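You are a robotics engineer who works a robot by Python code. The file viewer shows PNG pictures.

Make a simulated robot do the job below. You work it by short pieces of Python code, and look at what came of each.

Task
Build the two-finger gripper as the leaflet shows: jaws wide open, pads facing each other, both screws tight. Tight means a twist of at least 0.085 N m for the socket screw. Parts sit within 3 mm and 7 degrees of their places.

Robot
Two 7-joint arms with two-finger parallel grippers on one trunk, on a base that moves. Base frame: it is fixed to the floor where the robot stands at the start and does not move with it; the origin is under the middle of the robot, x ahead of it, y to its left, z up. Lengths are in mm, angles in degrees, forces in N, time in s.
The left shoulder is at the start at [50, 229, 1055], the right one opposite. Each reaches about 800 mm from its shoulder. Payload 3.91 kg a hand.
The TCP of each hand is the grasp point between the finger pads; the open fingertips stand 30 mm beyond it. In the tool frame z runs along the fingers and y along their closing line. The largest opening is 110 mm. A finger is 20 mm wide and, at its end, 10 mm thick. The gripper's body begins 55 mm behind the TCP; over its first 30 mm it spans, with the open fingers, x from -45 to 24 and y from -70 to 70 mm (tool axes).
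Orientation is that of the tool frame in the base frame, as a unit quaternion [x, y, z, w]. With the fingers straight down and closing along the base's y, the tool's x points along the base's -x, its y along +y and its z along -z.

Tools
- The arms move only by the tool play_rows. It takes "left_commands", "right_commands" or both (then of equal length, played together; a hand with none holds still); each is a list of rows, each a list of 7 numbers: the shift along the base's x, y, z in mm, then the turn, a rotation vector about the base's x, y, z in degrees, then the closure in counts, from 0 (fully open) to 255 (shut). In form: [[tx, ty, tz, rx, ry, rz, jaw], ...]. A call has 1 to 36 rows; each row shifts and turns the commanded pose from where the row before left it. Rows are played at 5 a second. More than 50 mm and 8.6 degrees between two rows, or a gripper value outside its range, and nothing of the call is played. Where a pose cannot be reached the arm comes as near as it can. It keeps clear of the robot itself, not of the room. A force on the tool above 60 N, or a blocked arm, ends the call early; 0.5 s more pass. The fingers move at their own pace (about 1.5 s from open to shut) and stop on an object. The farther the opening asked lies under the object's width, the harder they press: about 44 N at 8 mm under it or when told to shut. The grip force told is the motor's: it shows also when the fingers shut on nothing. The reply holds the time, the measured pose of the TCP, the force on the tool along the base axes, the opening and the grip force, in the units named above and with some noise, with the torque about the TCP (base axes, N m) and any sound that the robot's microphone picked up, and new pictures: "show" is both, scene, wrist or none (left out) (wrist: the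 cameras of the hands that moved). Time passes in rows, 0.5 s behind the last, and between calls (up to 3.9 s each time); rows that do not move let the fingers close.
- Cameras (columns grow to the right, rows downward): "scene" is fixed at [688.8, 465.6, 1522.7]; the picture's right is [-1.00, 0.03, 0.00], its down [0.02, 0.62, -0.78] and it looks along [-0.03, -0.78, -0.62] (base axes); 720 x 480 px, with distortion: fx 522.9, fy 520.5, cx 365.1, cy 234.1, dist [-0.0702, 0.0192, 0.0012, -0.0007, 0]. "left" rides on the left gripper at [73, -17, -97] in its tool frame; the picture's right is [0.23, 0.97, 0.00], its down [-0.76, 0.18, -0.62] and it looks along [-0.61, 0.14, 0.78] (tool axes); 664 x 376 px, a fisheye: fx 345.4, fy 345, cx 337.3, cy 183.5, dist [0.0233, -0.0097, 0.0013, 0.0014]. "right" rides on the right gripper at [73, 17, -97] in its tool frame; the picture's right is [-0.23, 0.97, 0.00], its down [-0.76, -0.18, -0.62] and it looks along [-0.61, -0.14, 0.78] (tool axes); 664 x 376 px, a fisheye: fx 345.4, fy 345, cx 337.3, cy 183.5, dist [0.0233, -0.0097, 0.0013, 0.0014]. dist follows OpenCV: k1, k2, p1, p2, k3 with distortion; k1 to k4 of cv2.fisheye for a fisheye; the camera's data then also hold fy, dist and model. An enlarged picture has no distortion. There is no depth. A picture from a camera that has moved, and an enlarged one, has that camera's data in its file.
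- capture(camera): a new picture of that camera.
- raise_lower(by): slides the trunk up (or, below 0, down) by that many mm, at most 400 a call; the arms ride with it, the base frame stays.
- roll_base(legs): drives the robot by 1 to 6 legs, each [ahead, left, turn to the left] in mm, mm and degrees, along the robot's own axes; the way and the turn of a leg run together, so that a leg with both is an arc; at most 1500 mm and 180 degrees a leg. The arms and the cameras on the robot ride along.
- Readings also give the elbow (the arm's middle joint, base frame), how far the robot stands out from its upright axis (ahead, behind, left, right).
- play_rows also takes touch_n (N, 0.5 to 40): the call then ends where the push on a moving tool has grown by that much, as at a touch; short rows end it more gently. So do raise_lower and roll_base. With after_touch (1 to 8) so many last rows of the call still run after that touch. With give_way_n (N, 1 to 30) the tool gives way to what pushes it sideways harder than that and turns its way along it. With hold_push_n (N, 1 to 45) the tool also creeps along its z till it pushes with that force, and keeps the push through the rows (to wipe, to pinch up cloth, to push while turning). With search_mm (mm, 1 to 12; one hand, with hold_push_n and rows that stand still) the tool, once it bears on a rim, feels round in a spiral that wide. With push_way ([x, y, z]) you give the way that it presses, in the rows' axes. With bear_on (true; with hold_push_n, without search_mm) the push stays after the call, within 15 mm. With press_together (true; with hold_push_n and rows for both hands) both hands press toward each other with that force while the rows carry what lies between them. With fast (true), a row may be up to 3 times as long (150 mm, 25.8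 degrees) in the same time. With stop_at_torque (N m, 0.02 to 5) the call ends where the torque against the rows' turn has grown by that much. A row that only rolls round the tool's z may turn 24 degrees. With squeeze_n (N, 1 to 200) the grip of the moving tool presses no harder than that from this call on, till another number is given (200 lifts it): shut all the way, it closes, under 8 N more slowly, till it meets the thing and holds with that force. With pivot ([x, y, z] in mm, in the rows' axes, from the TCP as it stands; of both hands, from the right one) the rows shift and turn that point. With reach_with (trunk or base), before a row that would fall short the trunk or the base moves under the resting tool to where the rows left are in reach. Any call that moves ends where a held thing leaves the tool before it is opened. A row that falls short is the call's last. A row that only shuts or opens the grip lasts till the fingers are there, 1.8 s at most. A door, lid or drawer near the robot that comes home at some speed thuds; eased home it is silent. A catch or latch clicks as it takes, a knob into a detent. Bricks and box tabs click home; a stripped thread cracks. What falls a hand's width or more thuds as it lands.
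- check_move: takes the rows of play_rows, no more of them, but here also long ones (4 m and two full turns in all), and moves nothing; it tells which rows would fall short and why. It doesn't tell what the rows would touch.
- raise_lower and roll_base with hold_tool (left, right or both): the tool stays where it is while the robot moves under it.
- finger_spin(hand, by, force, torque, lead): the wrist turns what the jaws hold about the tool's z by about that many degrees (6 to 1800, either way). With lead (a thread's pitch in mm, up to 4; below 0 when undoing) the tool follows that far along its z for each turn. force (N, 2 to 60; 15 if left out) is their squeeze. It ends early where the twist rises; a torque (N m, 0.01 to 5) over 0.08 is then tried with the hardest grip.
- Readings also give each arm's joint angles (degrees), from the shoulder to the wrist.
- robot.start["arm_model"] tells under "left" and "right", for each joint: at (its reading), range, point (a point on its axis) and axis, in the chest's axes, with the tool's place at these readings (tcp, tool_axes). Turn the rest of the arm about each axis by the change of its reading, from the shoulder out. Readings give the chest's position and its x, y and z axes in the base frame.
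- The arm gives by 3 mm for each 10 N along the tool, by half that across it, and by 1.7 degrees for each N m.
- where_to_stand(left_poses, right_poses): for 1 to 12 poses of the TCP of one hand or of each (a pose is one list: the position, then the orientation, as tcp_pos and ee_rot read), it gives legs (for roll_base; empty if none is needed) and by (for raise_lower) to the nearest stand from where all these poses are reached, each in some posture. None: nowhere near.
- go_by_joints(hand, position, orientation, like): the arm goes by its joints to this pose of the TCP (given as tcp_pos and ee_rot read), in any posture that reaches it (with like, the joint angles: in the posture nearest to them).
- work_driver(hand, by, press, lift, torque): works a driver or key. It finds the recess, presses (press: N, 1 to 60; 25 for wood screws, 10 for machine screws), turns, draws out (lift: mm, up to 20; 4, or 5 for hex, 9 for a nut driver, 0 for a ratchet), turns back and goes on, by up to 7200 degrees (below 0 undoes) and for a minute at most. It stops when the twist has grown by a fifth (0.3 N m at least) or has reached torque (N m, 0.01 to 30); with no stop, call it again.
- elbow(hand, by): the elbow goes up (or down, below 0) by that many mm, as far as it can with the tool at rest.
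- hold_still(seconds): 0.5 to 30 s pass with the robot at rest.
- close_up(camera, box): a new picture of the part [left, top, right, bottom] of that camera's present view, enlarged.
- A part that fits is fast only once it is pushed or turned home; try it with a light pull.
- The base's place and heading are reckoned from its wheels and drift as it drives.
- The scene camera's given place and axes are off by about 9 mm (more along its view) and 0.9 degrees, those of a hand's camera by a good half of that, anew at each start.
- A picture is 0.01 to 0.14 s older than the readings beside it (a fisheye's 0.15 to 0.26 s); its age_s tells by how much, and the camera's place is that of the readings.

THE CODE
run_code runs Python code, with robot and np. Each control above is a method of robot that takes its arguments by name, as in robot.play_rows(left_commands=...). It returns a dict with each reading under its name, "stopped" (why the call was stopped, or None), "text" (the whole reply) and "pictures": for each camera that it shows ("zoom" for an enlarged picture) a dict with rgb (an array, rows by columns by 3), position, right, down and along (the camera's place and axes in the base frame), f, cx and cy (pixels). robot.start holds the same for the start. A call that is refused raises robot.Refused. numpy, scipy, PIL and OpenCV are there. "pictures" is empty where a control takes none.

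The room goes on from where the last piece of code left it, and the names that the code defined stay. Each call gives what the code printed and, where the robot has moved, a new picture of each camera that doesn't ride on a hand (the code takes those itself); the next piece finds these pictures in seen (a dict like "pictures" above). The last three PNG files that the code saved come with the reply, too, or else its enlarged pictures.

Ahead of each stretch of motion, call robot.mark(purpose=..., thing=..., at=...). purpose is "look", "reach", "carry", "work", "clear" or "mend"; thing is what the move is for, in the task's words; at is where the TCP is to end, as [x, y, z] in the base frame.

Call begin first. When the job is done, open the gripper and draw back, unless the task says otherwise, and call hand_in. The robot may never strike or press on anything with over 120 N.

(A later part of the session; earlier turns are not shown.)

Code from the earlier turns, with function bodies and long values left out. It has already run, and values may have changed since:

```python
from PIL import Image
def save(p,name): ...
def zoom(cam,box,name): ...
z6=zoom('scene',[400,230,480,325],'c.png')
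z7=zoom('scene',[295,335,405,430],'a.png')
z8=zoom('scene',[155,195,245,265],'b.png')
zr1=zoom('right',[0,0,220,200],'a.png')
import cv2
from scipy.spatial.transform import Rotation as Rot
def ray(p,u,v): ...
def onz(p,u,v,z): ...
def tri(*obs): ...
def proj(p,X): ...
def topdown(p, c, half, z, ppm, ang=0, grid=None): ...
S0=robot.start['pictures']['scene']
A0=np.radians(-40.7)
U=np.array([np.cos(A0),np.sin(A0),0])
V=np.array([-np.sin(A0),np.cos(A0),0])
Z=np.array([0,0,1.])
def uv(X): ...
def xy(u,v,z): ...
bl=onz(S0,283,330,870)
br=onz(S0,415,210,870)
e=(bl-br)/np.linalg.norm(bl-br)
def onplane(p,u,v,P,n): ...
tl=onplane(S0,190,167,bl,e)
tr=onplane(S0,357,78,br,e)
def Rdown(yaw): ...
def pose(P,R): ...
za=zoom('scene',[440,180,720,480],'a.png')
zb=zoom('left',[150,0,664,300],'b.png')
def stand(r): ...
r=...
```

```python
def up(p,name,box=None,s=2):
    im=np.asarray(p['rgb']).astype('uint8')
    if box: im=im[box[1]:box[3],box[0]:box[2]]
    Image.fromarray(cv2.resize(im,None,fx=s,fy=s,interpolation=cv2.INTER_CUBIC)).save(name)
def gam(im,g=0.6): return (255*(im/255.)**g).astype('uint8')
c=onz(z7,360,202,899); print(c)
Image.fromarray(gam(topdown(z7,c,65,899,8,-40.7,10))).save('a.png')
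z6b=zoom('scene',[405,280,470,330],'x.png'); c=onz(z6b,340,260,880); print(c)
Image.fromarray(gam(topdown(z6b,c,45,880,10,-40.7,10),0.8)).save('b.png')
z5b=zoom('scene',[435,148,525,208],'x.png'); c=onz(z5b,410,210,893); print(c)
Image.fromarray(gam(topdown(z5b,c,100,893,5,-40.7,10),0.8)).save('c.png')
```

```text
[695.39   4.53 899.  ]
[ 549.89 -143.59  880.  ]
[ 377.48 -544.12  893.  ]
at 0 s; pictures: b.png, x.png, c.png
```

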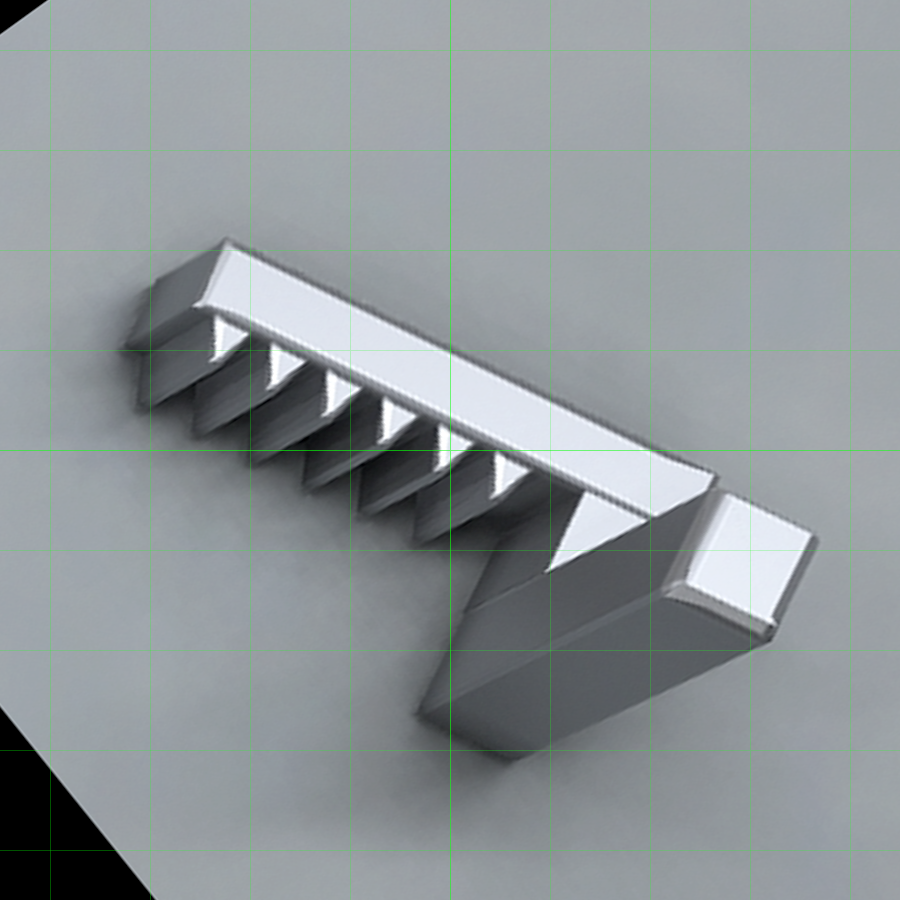

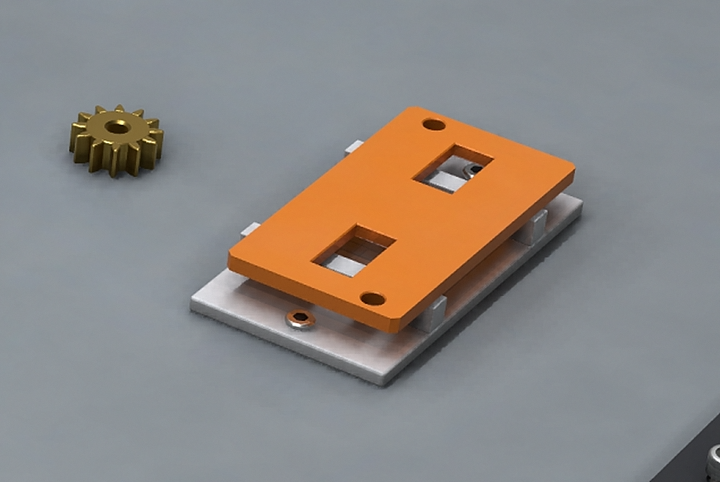

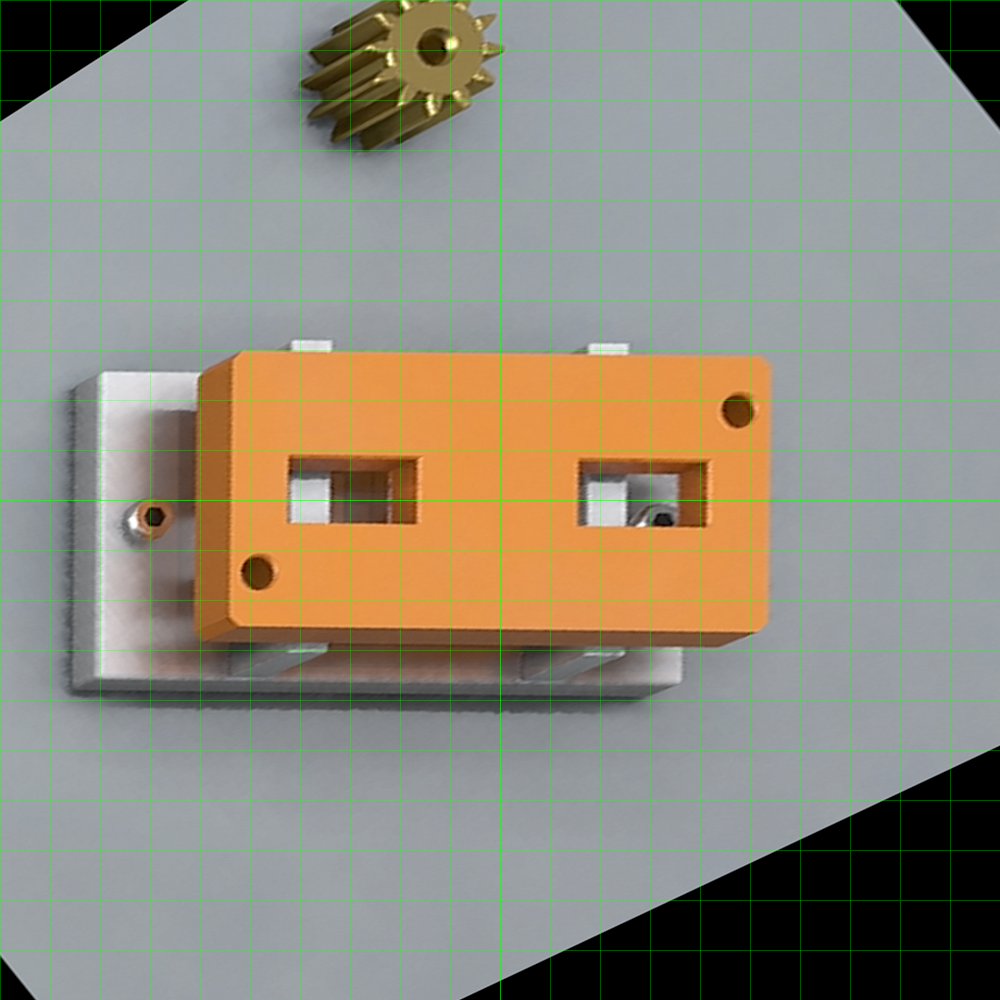

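View /workdir/runs/start0/a.png

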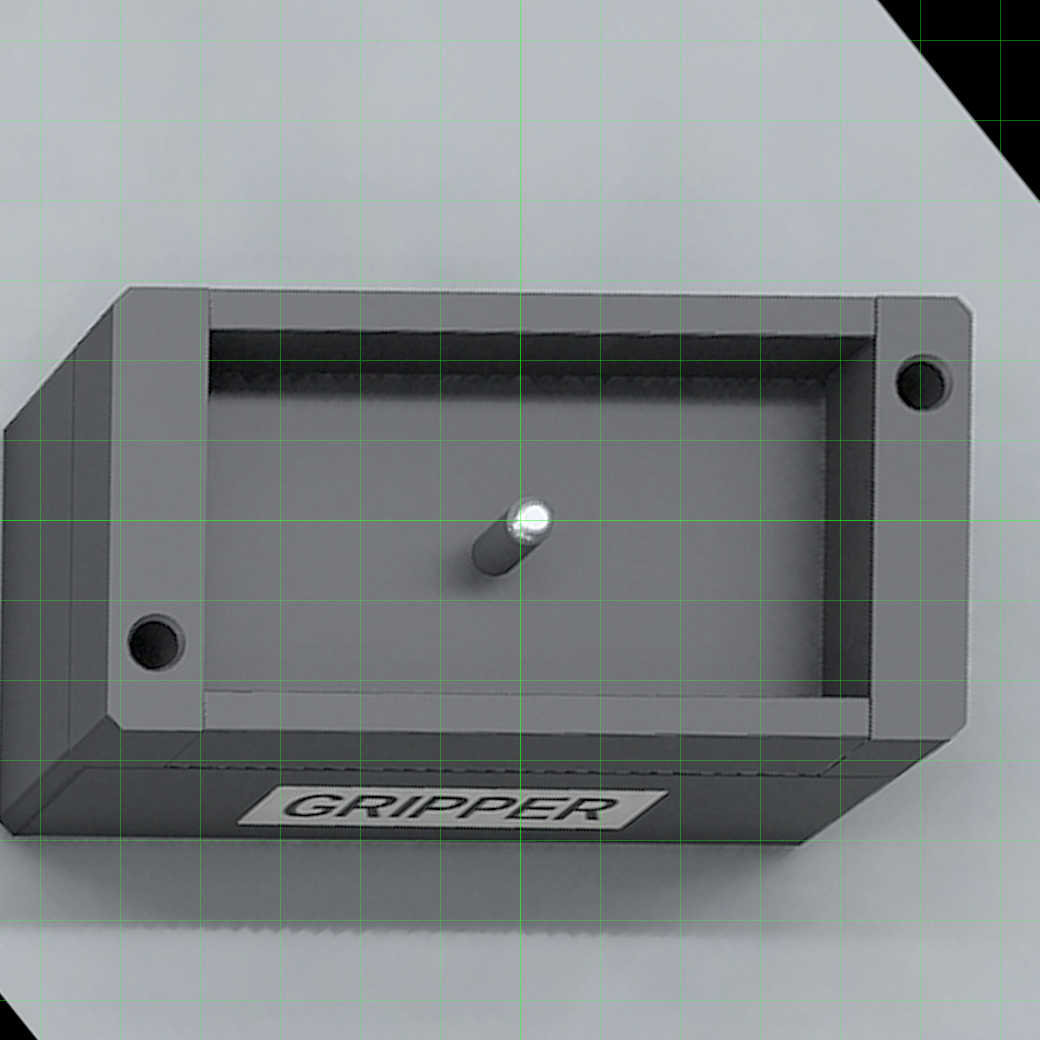

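```python
import time
from scipy.optimize import least_squares
AM=robot.start['arm_model']
def fk(hand,q):
    m=AM[hand]; R=np.eye(3); t=np.zeros(3); pts=[]
    for i in range(7):
        p=np.array(m['point'][i]); a=np.array(m['axis'][i]); a=a/np.linalg.norm(a)
        pts.append(R@p+t)
        Ri=Rot.from_rotvec(a*np.radians(q[i]-m['at'][i])).as_matrix()
        t=t+R@(p-Ri@p); R=R@Ri
    return R@np.array(m['tcp'])+t, R@np.array(m['tool_axes']).T, np.array(pts)
def ik(hand,P,R,chest,head,q0,w=0.02):
    Rc=Rot.from_euler('z',head,degrees=True).as_matrix(); Pc=Rc.T@(np.array(P)-chest); Rt=Rc.T@R.as_matrix()
    lo,hi=np.array(AM[hand]['range']).T
    def f(q):
        p,r,_=fk(hand,q); return np.r_[p-Pc,300*Rot.from_matrix(r@Rt.T).as_rotvec(),w*(q-q0)]
    s=least_squares(f,np.clip(q0,lo+1,hi-1),bounds=(lo,hi))
    return s.x,np.linalg.norm(s.fun[:6]),(Rc@fk(hand,s.x)[2].T).T+chest
q0=np.array(AM['right']['at'])
ch=np.array([200,90,1056.])
for n,P,ys in [('gear',[451,-604,905],(-90,-45,0)),('cover',[380,-540,920],(-130,50)),('screw',[308,-430,920],(-130,-85,-40,5)),('rack1',[529,-304,915],(-90,0,90)),('rack2',[525,-151,915],(-90,0,90)),('hous',[695,2,925],(-130,-85,-40,5,50,95,140))]:
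    for y in ys:
        q,e,pts=ik('right',P,Rdown(y),ch,0,q0); print(n,y,q.round(0),round(e,1),uv(pts[3]).round(0))
# rack and jaw yaw
for p,a,b in [(z6,(277,107),(373,184)),(z6,(248,399),(386,350))]:
    d=onz(p,*b,880)-onz(p,*a,880); print(np.degrees(np.arctan2(d[1],d[0])),np.linalg.norm(d))
for a,b in [((212,404),(274,382)),((415,275),(481,268))]:
    d=onz(z8,*b,870)-onz(z8,*a,870); print('jaw',np.degrees(np.arctan2(d[1],d[0])),np.linalg.norm(d))
```

```text
gear -90 [ 101.  103.  -90.   75.  -95.  100. -118.] 0.0 [ 442. -207. 1046.]
gear -45 [ 101.  103.  -90.   75.  -95.  100. -163.] 0.0 [ 442. -207. 1047.]
gear 0 [  51.  112.  -61.  101.  -90.   79. -172.] 120.7 [ 420. -211. 1125.]
cover -130 [106. 119. -87.  99. -95. 108. -71.] 0.0 [ 364. -239. 1021.]
cover 50 [ 100.  105.  -85.  138.  -90.  115. -172.] 259.0 [ 432. -213. 1047.]
screw -130 [110. 138. -83. 128. -90. 115. -61.] 0.0 [ 269. -244.  983.]
screw -85 [ 110.  138.  -83.  128.  -90.  115. -106.] 0.0 [ 269. -244.  983.]
screw -40 [ 110.  138.  -83.  128.  -90.  115. -151.] 0.0 [ 269. -244.  983.]
screw 5 [ 107.  130.  -83.  136.  -85.  115. -172.] 71.2 [ 308. -248. 1006.]
rack1 -90 [102.  90. -92. 123. -85.  98. -57.] 0.0 [ 497. -165. 1059.]
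rack1 0 [ 102.   90.  -92.  123.  -85.   98. -147.] 0.0 [ 497. -165. 1059.]
rack1 90 [  80.   64.  -63.  144.  -81.  115. -172.] 189.6 [ 571.  -50. 1038.]
rack2 -90 [101.  67. -91. 133. -81.  94. -24.] 0.0 [ 565.  -64. 1083.]
rack2 0 [  99.   67.  -88.  133.  -81.   95. -114.] 0.0 [ 565.  -64. 1078.]
rack2 90 [  74.   50.  -57.  142.  -83.  115. -172.] 84.9 [ 585.   20. 1007.]
hous -130 [102.  25. -97.  87. -79.  89.  11.] 0.0 [ 568.  157. 1116.]
hous -85 [100.  25. -94.  87. -81.  91. -33.] 0.0 [ 570.  157. 1106.]
hous -40 [ 99.  25. -92.  87. -82.  92. -78.] 0.0 [ 571.  158. 1100.]
hous 5 [  98.   25.  -90.   87.  -83.   93. -123.] 0.0 [ 572.  158. 1095.]
hous 50 [  97.   25.  -89.   87.  -84.   94. -168.] 0.0 [ 572.  159. 1091.]
hous 95 [ 109.   24. -106.  113.  -90.   78. -172.] 139.0 [ 561.  153. 1148.]
hous 140 [ 145.   -3. -147.  128. -119.   19. -172.] 198.6 [ 406.  205. 1299.]
123.76792713282107 53.582842281392416
-156.87634339531664 53.788122457356025
jaw -149.03748551836867 17.81416052824564
jaw -171.79174377652257 19.102619575636744
at 0 s; pictures: none, as the robot has not moved
```

```python
from scipy.spatial.transform import Slerp
LOG=[]
def state(hand='right',n=6):
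    Ps=[];Qs=[];Fs=[];Ms=[];W=[]
    for i in range(n):
        r=robot.capture(camera=hand); Ps.append(r[hand+'_tcp_pos']);Qs.append(r[hand+'_ee_rot']);Fs.append(r[hand+'_force']);Ms.append(r[hand+'_moment']);W.append(r[hand+'_gripper_width'])
    return dict(P=np.mean(Ps,0),R=Rot.from_quat(Qs).mean(),F=np.mean(Fs,0),M=np.mean(Ms,0),w=np.mean(W),sd=np.std(Ps,0),r=r)
def yawof(R):
    x=-R.as_matrix()[:,0]; return np.degrees(np.arctan2(x[1],x[0]))
def tilt(R): return np.degrees(R.as_matrix()[:2,2])
def cnt(w): return float(np.clip(255*(1-w/110.),0,255))
def path(P0,R0,wps,blend=40):
    Ps=[np.array(P0,float)]+[np.array(w[0],float) for w in wps]; Rs=[R0]+[w[1] for w in wps]
    def lerp(i,t): return Ps[i]+(Ps[i+1]-Ps[i])*t, Rot.from_rotvec((Rs[i+1]*Rs[i].inv()).as_rotvec()*t)*Rs[i]
    n=len(Ps)-1; L=[max(np.linalg.norm(Ps[i+1]-Ps[i]),1e-6) for i in range(n)]
    b=[0]+[min(blend,0.45*L[i-1],0.45*L[i]) for i in range(1,n)]+[0]
    out=[]
    for i in range(n):
        t0=b[i]/L[i]; t1=1-b[i+1]/L[i]
        for t in np.linspace(t0,t1,40): out.append(lerp(i,t))
        if i<n-1:
            a=lerp(i,t1); c=lerp(i+1,b[i+1]/L[i+1]); ra=(a[1]*Rs[i+1].inv()).as_rotvec(); rc=(c[1]*Rs[i+1].inv()).as_rotvec()
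            for t in np.linspace(0,1,20)[1:-1]:
                out.append(((1-t)**2*a[0]+2*t*(1-t)*Ps[i+1]+t*t*c[0], Rot.from_rotvec((1-t)**2*ra+t*t*rc)*Rs[i+1]))
    return out
def mkrows(P0,R0,wps,jaw,v=42,w=8.0,n=None,blend=40,jaw0=None):
    pts=path(P0,R0,wps,blend); Pp=np.array([p for p,_ in pts]); Rr=Rot.concatenate([r for _,r in pts])
    ds=np.maximum(np.linalg.norm(np.diff(Pp,axis=0),axis=1)/v,np.degrees((Rr[1:]*Rr[:-1].inv()).magnitude())/w)+1e-9
    s=np.r_[0,np.cumsum(ds)]; T=s[-1]
    N=n or max(1,int(np.ceil(T+ (2 if T>2 else 1 if T>0.7 else 0))))
    vel=np.minimum(1,np.minimum(np.arange(N)+1,N-np.arange(N))/3.); 
    if N<=2: vel=np.ones(N)
    ss=np.r_[0,np.cumsum(vel)]/vel.sum()*T; ss=np.clip(ss,0,T)
    Pi=np.c_[[np.interp(ss,s,Pp[:,k]) for k in range(3)]].T; Ri=Slerp(s,Rr)(ss)
    rows=[]
    for i in range(N):
        j=jaw if jaw0 is None else jaw0+(jaw-jaw0)*min(1,(i+1)/max(1,N*0.7))
        rows.append([float(x) for x in np.r_[Pi[i+1]-Pi[i],np.degrees((Ri[i+1]*Ri[i].inv()).as_rotvec()),j]])
    return rows
def brief(r,hand='right'):
    R=Rot.from_quat(r[hand+'_ee_rot'])
    print('t',r['time_s'],'stop',r['stopped'],'P',r[hand+'_tcp_pos'],'yaw %.2f'%yawof(R),'tilt',tilt(R),'F',r[hand+'_force'],'M',r[hand+'_moment'],'w',r[hand+'_gripper_width'],'gf',r[hand+'_gripper_force'],'q',r[hand+'_joint angles'],'elbow',uv(r[hand+'_elbow']).round(0))
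    for l in r['text'].split('\n'):
        if not any(l.startswith(k) for k in ('time_s','left_','right_','trunk travel','robot x','stands out','chest')): print('   >',l)
s=state(); print(s['P'],s['sd'],s['w'])
robot.mark(purpose='reach',thing='gear',at=[451,-604,1000])
r=robot.roll_base(legs=[[200,90,0]]); print(r['text'])
```

```text
Traceback (most recent call last):
  File "code13", line 46, in <module>
    s=state(); print(s['P'],s['sd'],s['w'])
  File "code13", line 7, in state
    r=robot.capture(camera=hand); Ps.append(r[hand+'_tcp_pos']);Qs.append(r[hand+'_ee_rot']);Fs.append(r[hand+'_force']);Ms.append(r[hand+'_moment']);W.append(r[hand+'_gripper_width'])
                                            ~^^^^^^^^^^^^^^^^^
KeyError: 'right_tcp_pos'
at 0 s; pictures: none, as the robot has not moved
```

```python
r=robot.capture(camera='right'); print(r.keys(), r['text'])
LAST=dict(robot.start)
def cur(hand='right'): return np.array(LAST[hand+'_tcp_pos'],float),Rot.from_quat(LAST[hand+'_ee_rot'])
def upd(r):
    global LAST
    LAST={k:v for k,v in r.items() if k!='pictures'}; LOG.append(LAST); return r
robot.mark(purpose='reach',thing='gear',at=[451,-604,1000])
r=upd(robot.roll_base(legs=[[200,90,0]])); print(r['text'])
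```

```text
dict_keys(['stopped', 'text', 'taken', 'pictures']) taken
time_s: 1.9
left_tcp_pos: [717.3, 348.0, 1116.2]
left_ee_rot: [0.002, 1.0, 0.0, -0.001]
left_force: [-0.1, 1.0, -0.7]
left_moment: [-0.01, 0.0, -0.02]
left_gripper_width: 110.2
left_gripper_force: 0.0
left_joint angles: [116.6, 35.3, -87.5, 64.6, -77.0, 115.2, -147.1]
left_elbow: [479.4, 478.3, 1173.3]
right_tcp_pos: [561.4, -104.6, 1113.1]
right_ee_rot: [0.003, 1.0, 0.0, 0.0]
right_force: [1.0, -0.8, 0.5]
right_moment: [-0.01, -0.03, -0.01]
right_gripper_width: 109.9
right_gripper_force: 0.1
right_joint angles: [117.3, 44.9, -76.5, 104.3, -60.7, 115.2, -111.5]
right_elbow: [443.7, -348.5, 1164.8]
trunk travel left (down, up): [-275.0, 228.0]
robot x, y, heading: [194.3, 88.6, -0.5]
stands out: [571.0, 295.0, 453.0, 501.0]
chest position: [192.1, 88.5, 1055.1]
chest axes: [[1.0, -0.0057, -0.0004], [0.0057, 1.0, -0.0002], [0.0004, 0.0002, 1.0]]
at 2 s; pictures: scene
```

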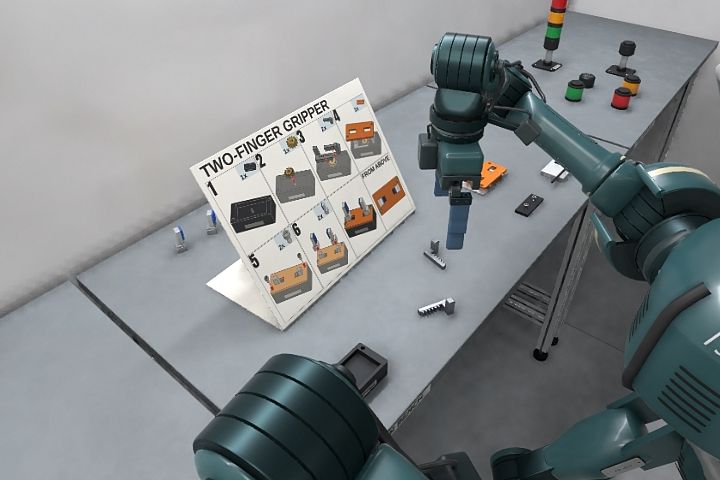

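```python
PICS={}
def shot(cam,box=None,key=None,name=None):
    if box is None: r=robot.capture(camera=cam); p=r['pictures'][cam]
    else: r=robot.close_up(camera=cam,box=[int(round(b)) for b in box]); p=r['pictures']['zoom']
    p=dict(p); p['cam']=cam; p['st']=dict(LAST)
    if key: PICS[key]=p
    if name: save(p,name)
    return p
def look(cam,X,mm,key=None,name=None):
    f=shot(cam); X=np.array(X,float); c=proj(f,X)[0]; H,W=f['rgb'].shape[:2]
    d=np.linalg.norm(X-f['position']); h=mm/d*f['f']/2
    hw,hh=(h*1.5,h) if cam=='scene' else (h,h)
    b=[max(0,c[0]-hw),max(0,c[1]-hh),min(W,c[0]+hw),min(H,c[1]+hh)]
    return shot(cam,b,key,name)
shot('right',None,'p1_full','a.png')
shot('scene',[400,170,520,260],'p1_sc','b.png')
shot('left',None,'p1_left','c.png')
```

```text
at 2 s; pictures: a.png, b.png, c.png
```

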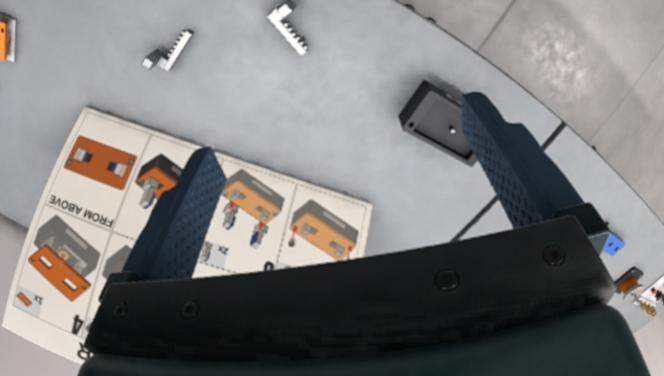

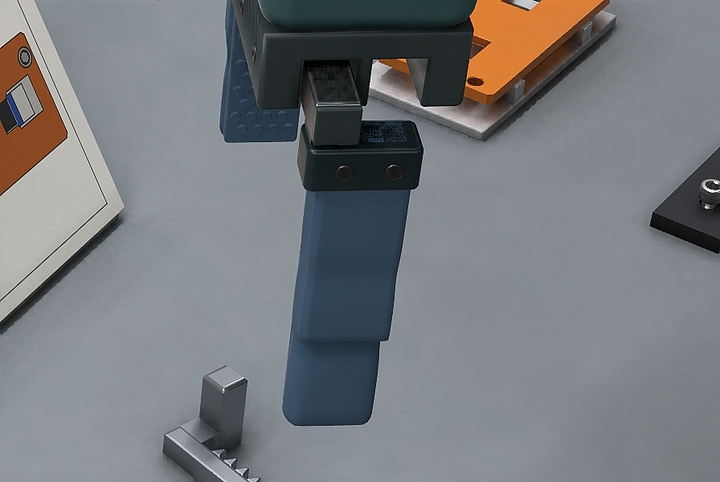

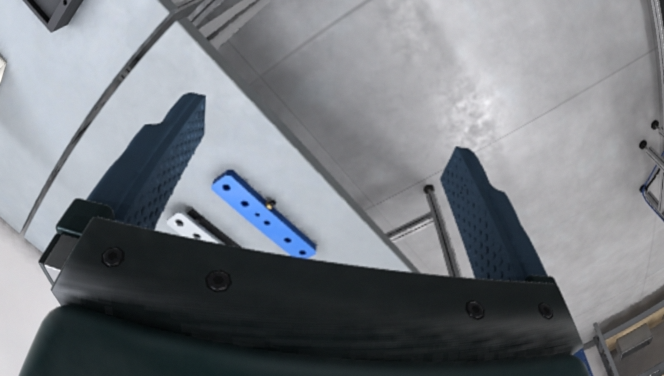

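```python
look('right',[530,-290,880],90,'p1_rack1','a.png')
look('right',[545,-140,880],90,'p1_rack2','b.png')
look('right',[695,2,895],150,'p1_hous','c.png')
shot('right',[160,130,260,230],'fingL'); shot('right',[440,80,550,190],'fingR')
```

```text
at 2 s; pictures: a.png, b.png, c.png
```

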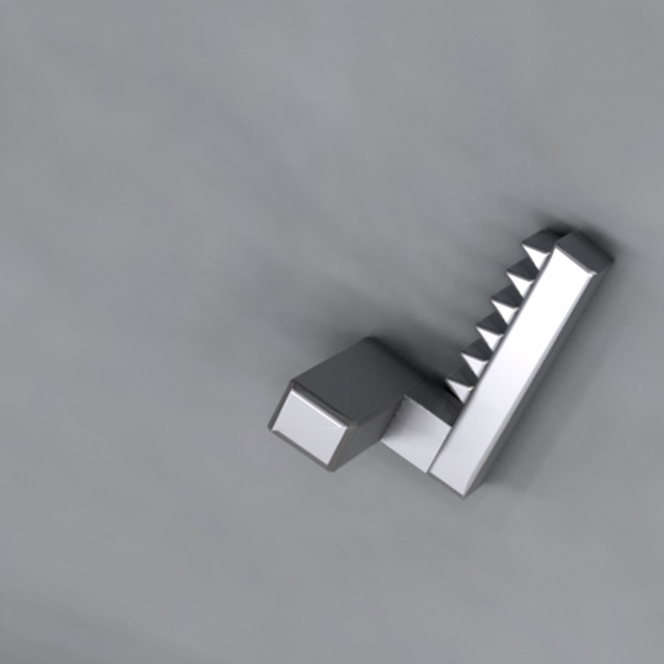

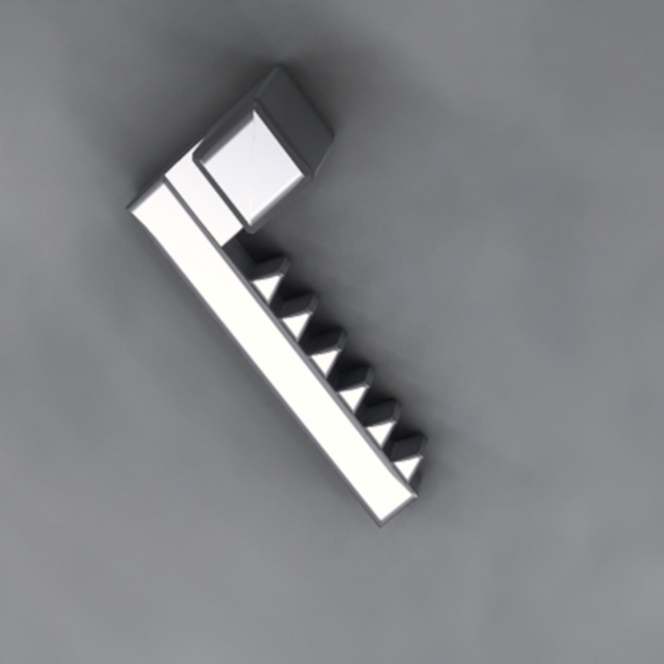

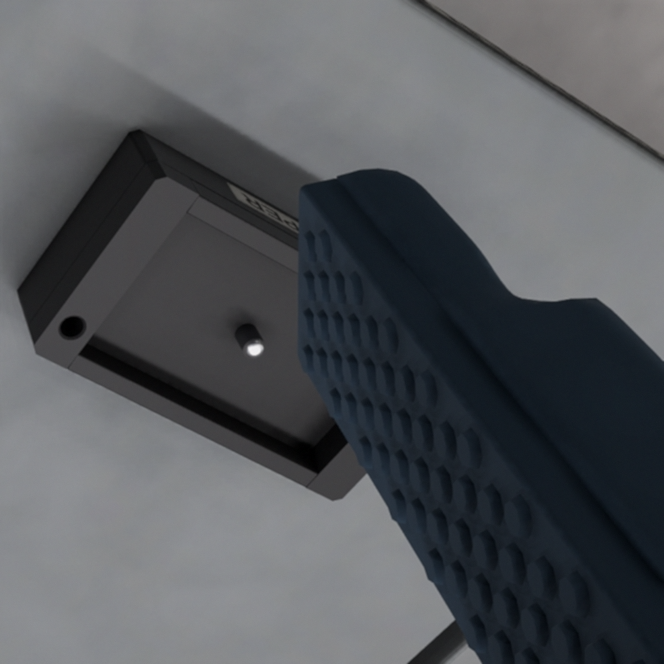

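```python
def draw(p,segs,name=None,s=1.5,col=(0,255,0),g=0.7,pts=None,im=None):
    if im is None: im=cv2.resize(gam(np.asarray(p['rgb']),g),None,fx=s,fy=s,interpolation=cv2.INTER_CUBIC)
    T=lambda q:(int(round(((q[0]+0.5)*s-0.5)*16)),int(round(((q[1]+0.5)*s-0.5)*16)))
    for L in segs:
        q=proj(p,L)
        for a,b in zip(q[:-1],q[1:]): cv2.line(im,T(a),T(b),col,1,cv2.LINE_AA,4)
    if pts is not None:
        for q in proj(p,pts): cv2.circle(im,T(q),40,(255,0,0),1,cv2.LINE_AA,4)
    if name: Image.fromarray(im).save(name)
    return im
def box(lo,hi,T=lambda X:X):
    x0,y0,z0=lo;x1,y1,z1=hi
    L=[[(x0,y0,z),(x1,y0,z),(x1,y1,z),(x0,y1,z),(x0,y0,z)] for z in (z0,z1)]+[[(x,y,z0),(x,y,z1)] for x in (x0,x1) for y in (y0,y1)]
    return [T(np.array(l,float)) for l in L]
def fingers(P,R,w):
    T=lambda X:R.apply(X)+P
    return box((-10,w/2,0),(10,w/2+10,30),T)+box((-10,-w/2-10,0),(10,-w/2,30),T)
P,R=cur()
draw(PICS['fingL'],fingers(P,R,110),'a.png',g=0.5);draw(PICS['fingR'],fingers(P,R,110),'b.png',g=0.5);draw(PICS['p1_sc'],fingers(P,R,110),'c.png')
p=PICS['fingL']; print(R.inv().apply(p['position']-P),R.inv().apply([p['right'],p['down'],p['along']]).round(4).tolist())
p=zr1; P0=np.array(robot.start['right_tcp_pos']);R0=Rot.from_quat(robot.start['right_ee_rot']); print(R0.inv().apply(p['position']-P0),R0.inv().apply([p['right'],p['down'],p['along']]).round(4).tolist())
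```

```text
[ 72.5   16.07 -95.9 ] [[-0.2275, 0.9738, -0.0016], [-0.7627, -0.1791, -0.6214], [-0.6055, -0.1402, 0.7835]]
[ 71.    16.59 -95.27] [[-0.2275, 0.9738, 0.0027], [-0.7609, -0.1761, -0.6245], [-0.6076, -0.1441, 0.781]]
at 2 s; pictures: a.png, b.png, c.png
```

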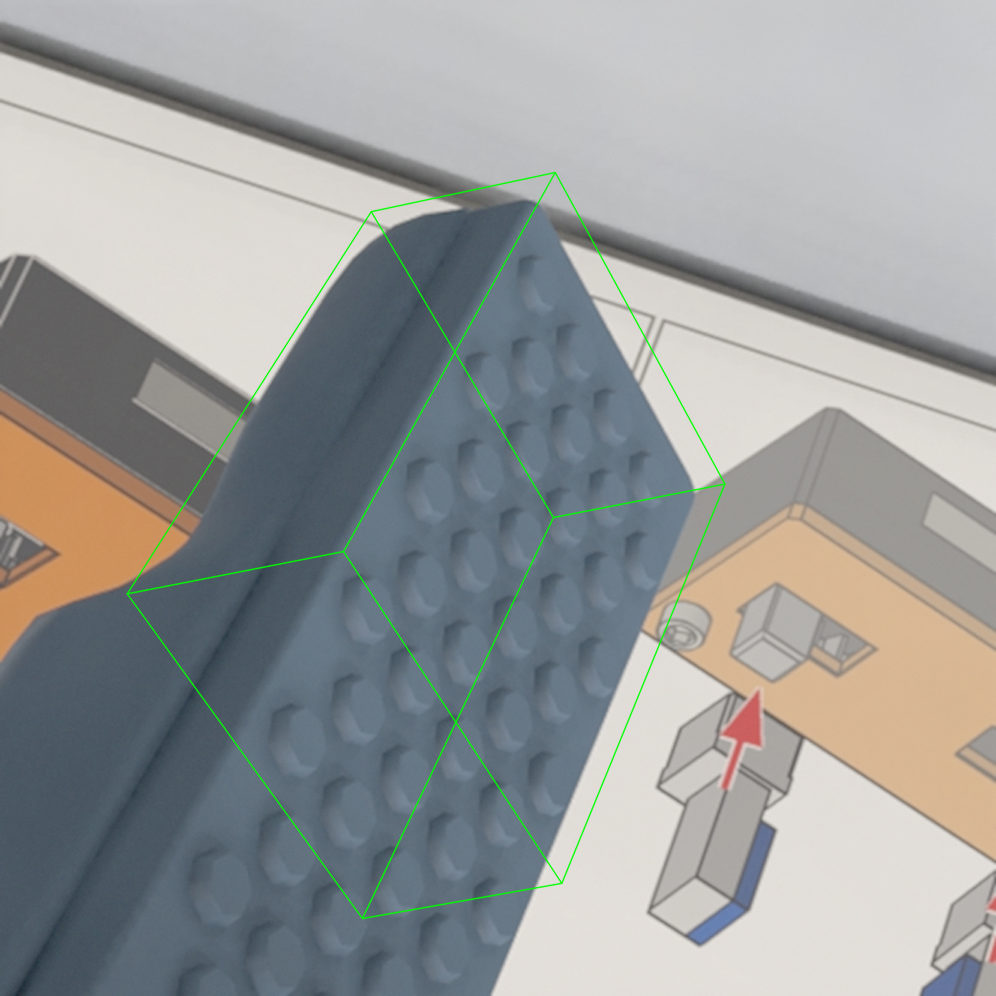

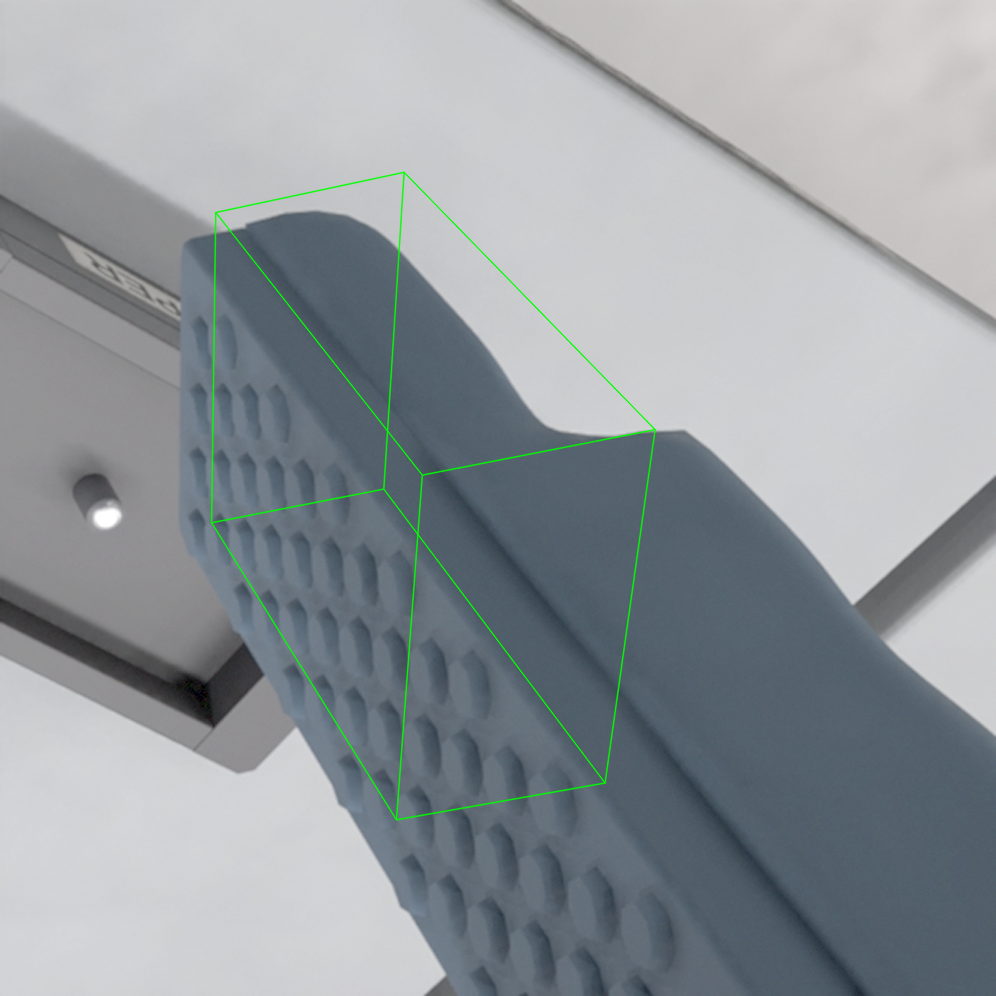

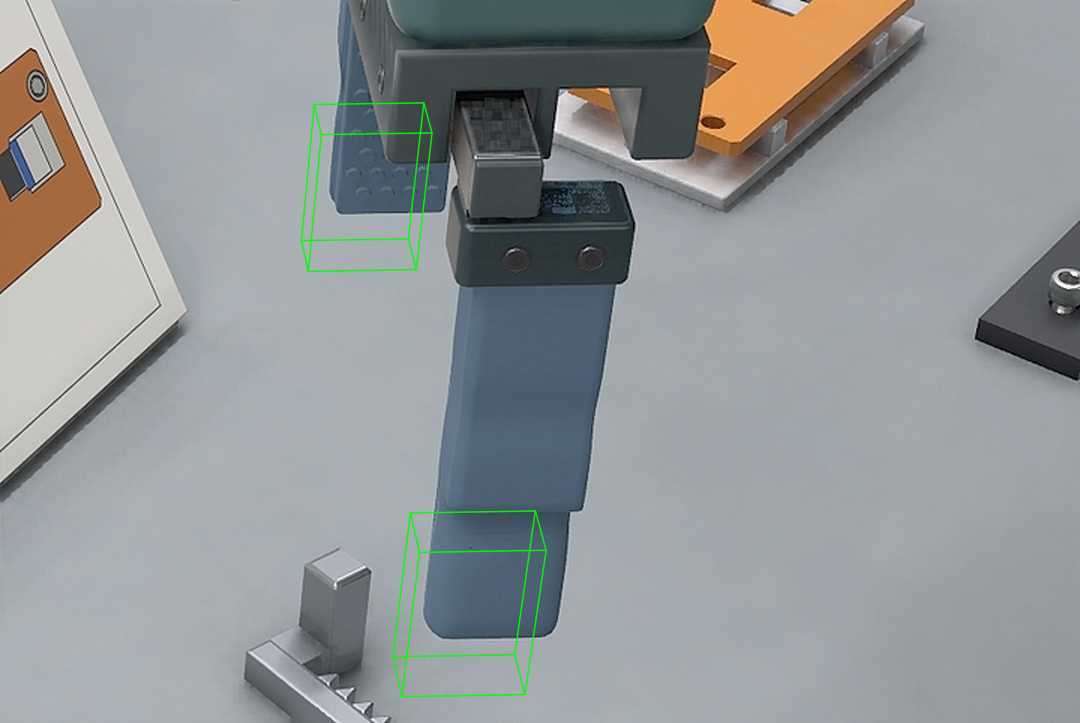

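```python
D=[]
for i in range(6):
    r=upd(robot.hold_still(seconds=0.5)); p=shot('right')
    D.append(np.r_[r['right_tcp_pos'],p['position'],r['chest position'],r['robot x, y, heading']])
    print(r['time_s'],r['right_tcp_pos'],r['right_ee_rot'],p['position'],p['right'].tolist(),p['down'].tolist(),r['right_joint angles'],r['right_force'],r['right_moment'])
D=np.array(D); print(D.mean(0),D.std(0))
```

```text
2.4 [561.6, -104.6, 1113.2] [0.003, 1.0, 0.0, 0.0] [ 489.2  -88.1 1209.1] [0.2334, 0.9724, 0.0018] [0.7613, -0.1839, 0.6217] [117.3, 44.9, -76.5, 104.3, -60.7, 115.2, -111.5] [0.0, -0.7, 0.1] [-0.04, 0.01, 0.0]
2.9 [561.6, -104.5, 1113.2] [0.003, 1.0, 0.0, 0.0] [ 489.3  -88.1 1209.1] [0.2334, 0.9724, 0.0018] [0.7614, -0.1839, 0.6216] [117.3, 44.9, -76.5, 104.3, -60.7, 115.2, -111.5] [0.5, 0.4, -0.1] [-0.02, 0.0, 0.02]
3.4 [561.6, -104.5, 1113.2] [0.003, 1.0, 0.0, 0.0] [ 489.3  -88.1 1209.1] [0.2334, 0.9724, 0.0018] [0.7614, -0.1839, 0.6216] [117.3, 44.9, -76.5, 104.3, -60.7, 115.2, -111.5] [-0.7, -0.5, 0.6] [0.0, 0.01, 0.02]
4.0 [561.6, -104.5, 1113.2] [0.003, 1.0, 0.0, 0.0] [ 489.3  -88.1 1209.1] [0.2334, 0.9724, 0.0018] [0.7614, -0.1839, 0.6216] [117.3, 44.9, -76.5, 104.3, -60.7, 115.2, -111.5] [-1.1, 0.1, 0.3] [0.04, -0.01, 0.02]
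4.5 [561.6, -104.5, 1113.2] [0.003, 1.0, 0.0, 0.0] [ 489.3  -88.1 1209.1] [0.2334, 0.9724, 0.0017] [0.7614, -0.1839, 0.6216] [117.3, 44.9, -76.5, 104.3, -60.7, 115.2, -111.5] [-0.1, -0.2, 0.8] [0.04, 0.02, 0.01]
5.0 [561.6, -104.5, 1113.2] [0.003, 1.0, 0.0, 0.0] [ 489.3  -88.1 1209.1] [0.2334, 0.9724, 0.0018] [0.7614, -0.1839, 0.6216] [117.3, 44.9, -76.5, 104.3, -60.7, 115.2, -111.5] [-0.2, 0.5, 1.2] [-0.05, -0.01, 0.01]
[ 561.6  -104.52 1113.2   489.28  -88.1  1209.1   192.38   88.6  1055.1   191.55   91.38   -0.33] [0.   0.04 0.   0.04 0.   0.   0.04 0.   0.   1.45 1.16 0.07]
at 5 s; pictures: scene
```

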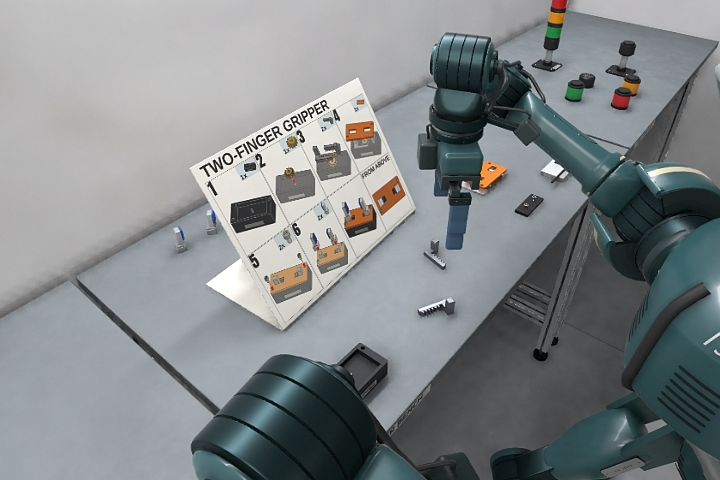

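```python
for a in [(563,152),(527,380),(550,358)]: X=onz(zb,*a,0); print(X,uv(X))
Pl,Rl=cur('left'); P,R=cur()
GH=np.array([449,-604,975.])
rr=mkrows(P,R,[([440,-400,1060],Rdown(-35)),(GH,Rdown(-57.4))],cnt(44),blend=100,jaw0=0)
rl=mkrows(Pl,Rl,[([490,430,990],Rdown(0))],0,n=len(rr))
print(len(rr)); print(robot.check_move(left_commands=rl,right_commands=rr)['text'])
print(ik('left',[490,430,990],Rdown(0),np.array(LAST['chest position']),-0.3,np.array(LAST['left_joint angles'])))
```

```text
[ 180.17 1391.28    0.  ] [-770.66 1172.26    0.  ]
[ 954.36 2110.19    0.  ] [-652.52 2222.14    0.  ]
[ 819.49 2097.91    0.  ] [-746.76 2124.89    0.  ]
15
right hand would fall short: row 6, 7, 8, 9, 10, 11, 12, 13, 14, 15 (row 6: joint 1, 6 at its end (1 is at the shoulder); short by 10.0 mm and 1.0 degrees; another posture of the arm reaches the last pose; with reach_with the robot looks for a place from which the rows are in reach)
(array([ 115.37,   85.27,  -88.37,  129.12,  -70.65,  109.2 , -132.52]), np.float64(0.009971981850431726), array([[ 243.26,  252.94, 1055.1 ],
       [ 243.6 ,  317.34, 1055.1 ],
       [ 251.  ,  409.99, 1058.43],
       [ 286.06,  624.4 , 1075.08],
       [ 359.74,  571.93, 1112.95],
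       [ 489.95,  429.93, 1180.  ],
       [ 489.97,  429.95, 1125.  ]]))
at 5 s; pictures: scene
```

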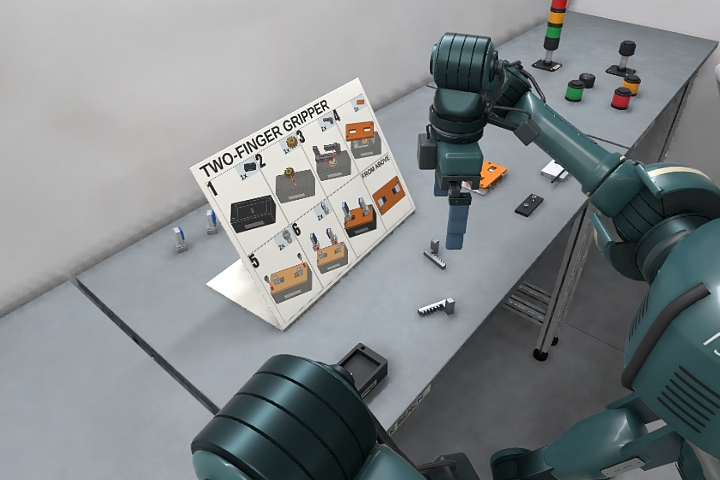

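```python
for dz in (80,150):
  ch=np.array(LAST['chest position'])+[0,0,dz]; print(dz)
  for n,P,ys in [('gear',[451,-604,905],(-57,)),('gearH',[451,-604,990],(-57,)),('cover',[380,-540,920],(-131,)),('screw',[308,-430,920],(-79,)),('screwH',[308,-430,1000],(-79,)),('rack1',[529,-304,915],(-146,)),('rack1H',[500,-330,1020],(-50,)),('rack2',[525,-151,915],(-67,)),('rack2H',[525,-151,1000],(-67,)),('hous',[695,2,925],(-131,-41,49))]:
    for y in ys:
        q,e,pts=ik('right',P,Rdown(y),ch,0,q0); print(n,y,q.round(0),round(e,1),uv(pts[3]).round(0))
```

```text
80
gear -57 [  96.  102. -102.   74.  -90.   84. -151.] 0.0 [ 440. -211. 1126.]
gearH -57 [ 101.  102.  -89.   74.  -95.  101. -151.] 0.0 [ 443. -209. 1127.]
cover -131 [101. 121. -99. 100. -96.  91. -69.] 0.0 [ 352. -248. 1104.]
screw -79 [ 103.  141.  -98.  129.  -98.   96. -113.] 0.0 [ 243. -253. 1081.]
screwH -79 [ 110.  137.  -84.  128.  -89.  115. -110.] 0.0 [ 272. -250. 1063.]
rack1 -146 [  94.   89. -100.  122.  -93.   85.   -1.] 0.0 [ 496. -167. 1133.]
rack1H -50 [ 105.   95.  -89.  123.  -82.  104. -102.] 0.0 [ 473. -188. 1133.]
rack2 -67 [ 89.  66. -95. 132. -95.  86. -47.] 0.0 [ 563.  -64. 1130.]
rack2H -67 [101.  66. -90. 131. -80.  94. -47.] 0.0 [ 562.  -64. 1163.]
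hous -131 [ 91.  24. -95.  86. -89.  85.  12.] 0.0 [ 567.  158. 1139.]
hous -41 [ 91.  24. -95.  86. -89.  86. -78.] 0.0 [ 567.  158. 1137.]
hous 49 [  90.   24.  -94.   86.  -89.   86. -168.] 0.0 [ 567.  158. 1136.]
150
gear -57 [  90.   99. -112.   71.  -83.   70. -152.] 0.0 [ 456. -201. 1197.]
gearH -57 [  97.  103. -100.   75.  -91.   87. -151.] 0.0 [ 439. -212. 1196.]
cover -131 [  97.  119. -110.   97.  -95.   77.  -69.] 0.0 [ 361. -246. 1181.]
screw -79 [  96.  139. -112.  126. -104.   78. -111.] 0.0 [ 251. -257. 1175.]
screwH -79 [ 104.  141.  -97.  129.  -97.   99. -113.] 0.0 [ 245. -252. 1148.]
rack1 -146 [  85.   86. -105.  119. -100.   73.    0.] 0.0 [ 506. -156. 1197.]
rack1H -50 [  99.   97.  -97.  124.  -90.   92. -103.] 0.0 [ 464. -195. 1200.]
rack2 -67 [  78.   64.  -98.  129. -106.   79.  -47.] 0.0 [ 564.  -58. 1170.]
rack2H -67 [ 91.  66. -94. 132. -92.  87. -47.] 0.0 [ 563.  -65. 1206.]
hous -131 [ 82.  24. -94.  83. -97.  82.  11.] 0.0 [ 563.  160. 1161.]
hous -41 [ 84.  23. -97.  83. -95.  80. -78.] 0.0 [ 564.  161. 1170.]
hous 49 [  85.   23.  -99.   83.  -94.   79. -168.] 0.0 [ 564.  163. 1175.]
at 5 s; pictures: none, as the robot has not moved
```

```python
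robot.mark(purpose='reach',thing='gear',at=[449,-604,975])
r=upd(robot.raise_lower(by=100)); brief(r)
Pl,Rl=cur('left'); P,R=cur()
rr=mkrows(P,R,[([470,-380,1040],Rdown(-35)),(GH,Rdown(-57.4))],cnt(44),blend=100,jaw0=0)
rl=mkrows(Pl,Rl,[([490,430,1030],Rdown(0))],0,n=len(rr))
t=robot.check_move(left_commands=rl,right_commands=rr)['text']; print(len(rr),t)
if 'short' not in t:
    r=upd(robot.play_rows(left_commands=rl,right_commands=rr)); brief(r); brief(r,'left')
    shot('right',None,'p2_full','a.png')
    look('right',[451,-604,880],60,'p2_gear','b.png')
    look('scene',[451,-604,920],130,'p2_sc','c.png')
```

```text
t 6.8 stop None P [561.2, -105.3, 1211.8] yaw -0.34 tilt [-0.11  0.  ] F [0.2, 0.5, -0.5] M [0.0, -0.03, 0.0] w 109.9 gf 0.0 q [117.1, 45.0, -76.4, 104.4, -60.7, 115.2, -111.5] elbow [ 561.   28. 1265.]
16 every row is in reach
t 10.4 stop None P [450.2, -605.1, 976.5] yaw -57.39 tilt [-0.06 -0.1 ] F [-0.3, -0.4, 0.2] M [0.01, 0.0, 0.01] w 43.4 gf 0.1 q [107.2, 102.6, -100.0, 75.1, -95.5, 95.7, -150.5] elbow [ 436. -212. 1141.]
   > left joints allow a turn about the tool's z of: [30.0, -300.0]
   > right joints allow a turn about the tool's z of: [320.0, -20.0]
t 10.4 stop None P [488.2, 432.0, 1031.4] yaw -0.23 tilt [-0.11  0.  ] F [-0.2, 0.1, 0.1] M [0.01, -0.03, 0.01] w 110.2 gf 0.0 q [116.2, 89.6, -101.4, 133.4, -79.5, 100.6, -135.1] elbow [-205.  650. 1163.]
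   > left joints allow a turn about the tool's z of: [30.0, -300.0]
   > right joints allow a turn about the tool's z of: [320.0, -20.0]
at 10 s; pictures: scene, a.png, b.png, c.png
```

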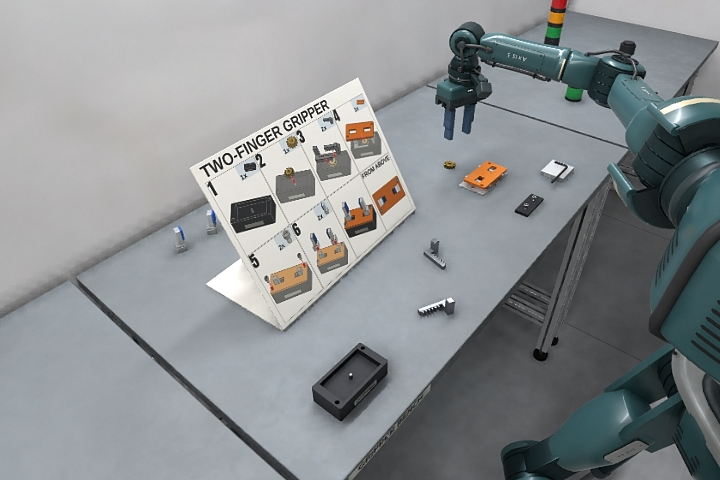

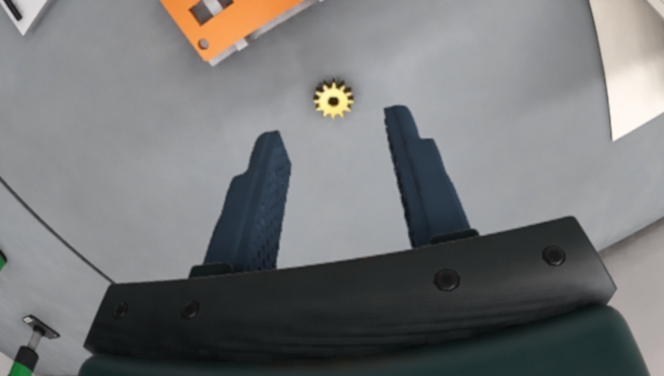

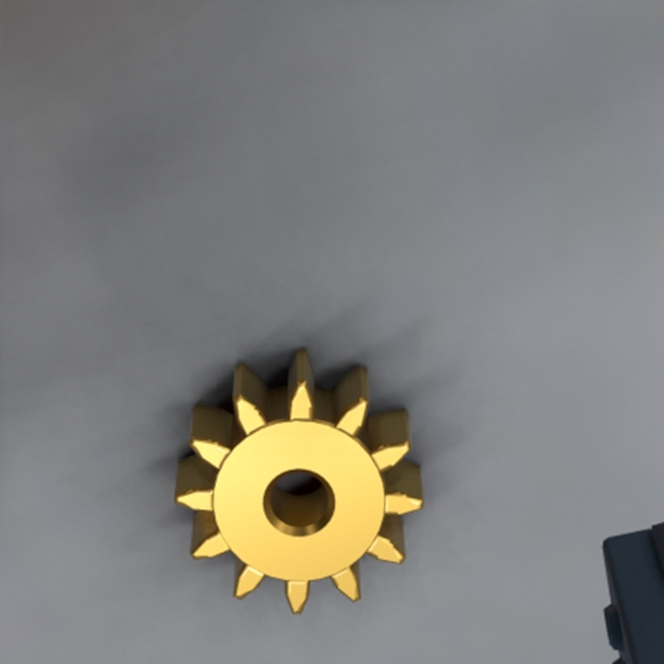

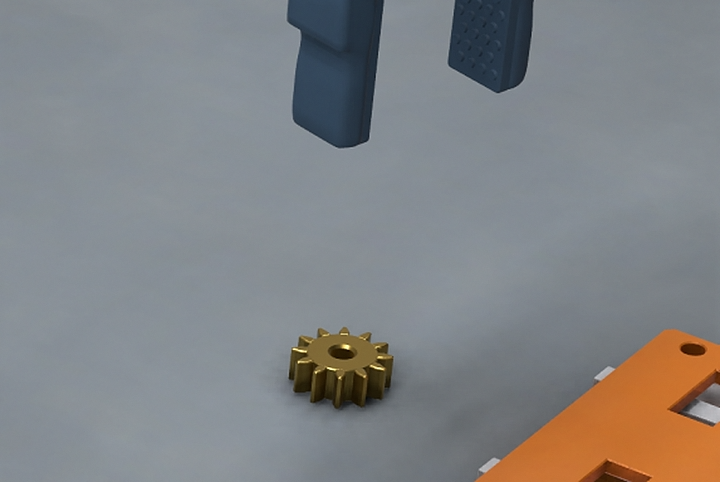

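```python
shot('right',[245,110,315,180],'p2_fL','a.png'); shot('right',[365,90,435,160],'p2_fR','b.png')
shot('right',[150,0,330,90],'p2_cov','c.png')
```

```text
at 10 s; pictures: a.png, b.png, c.png
```

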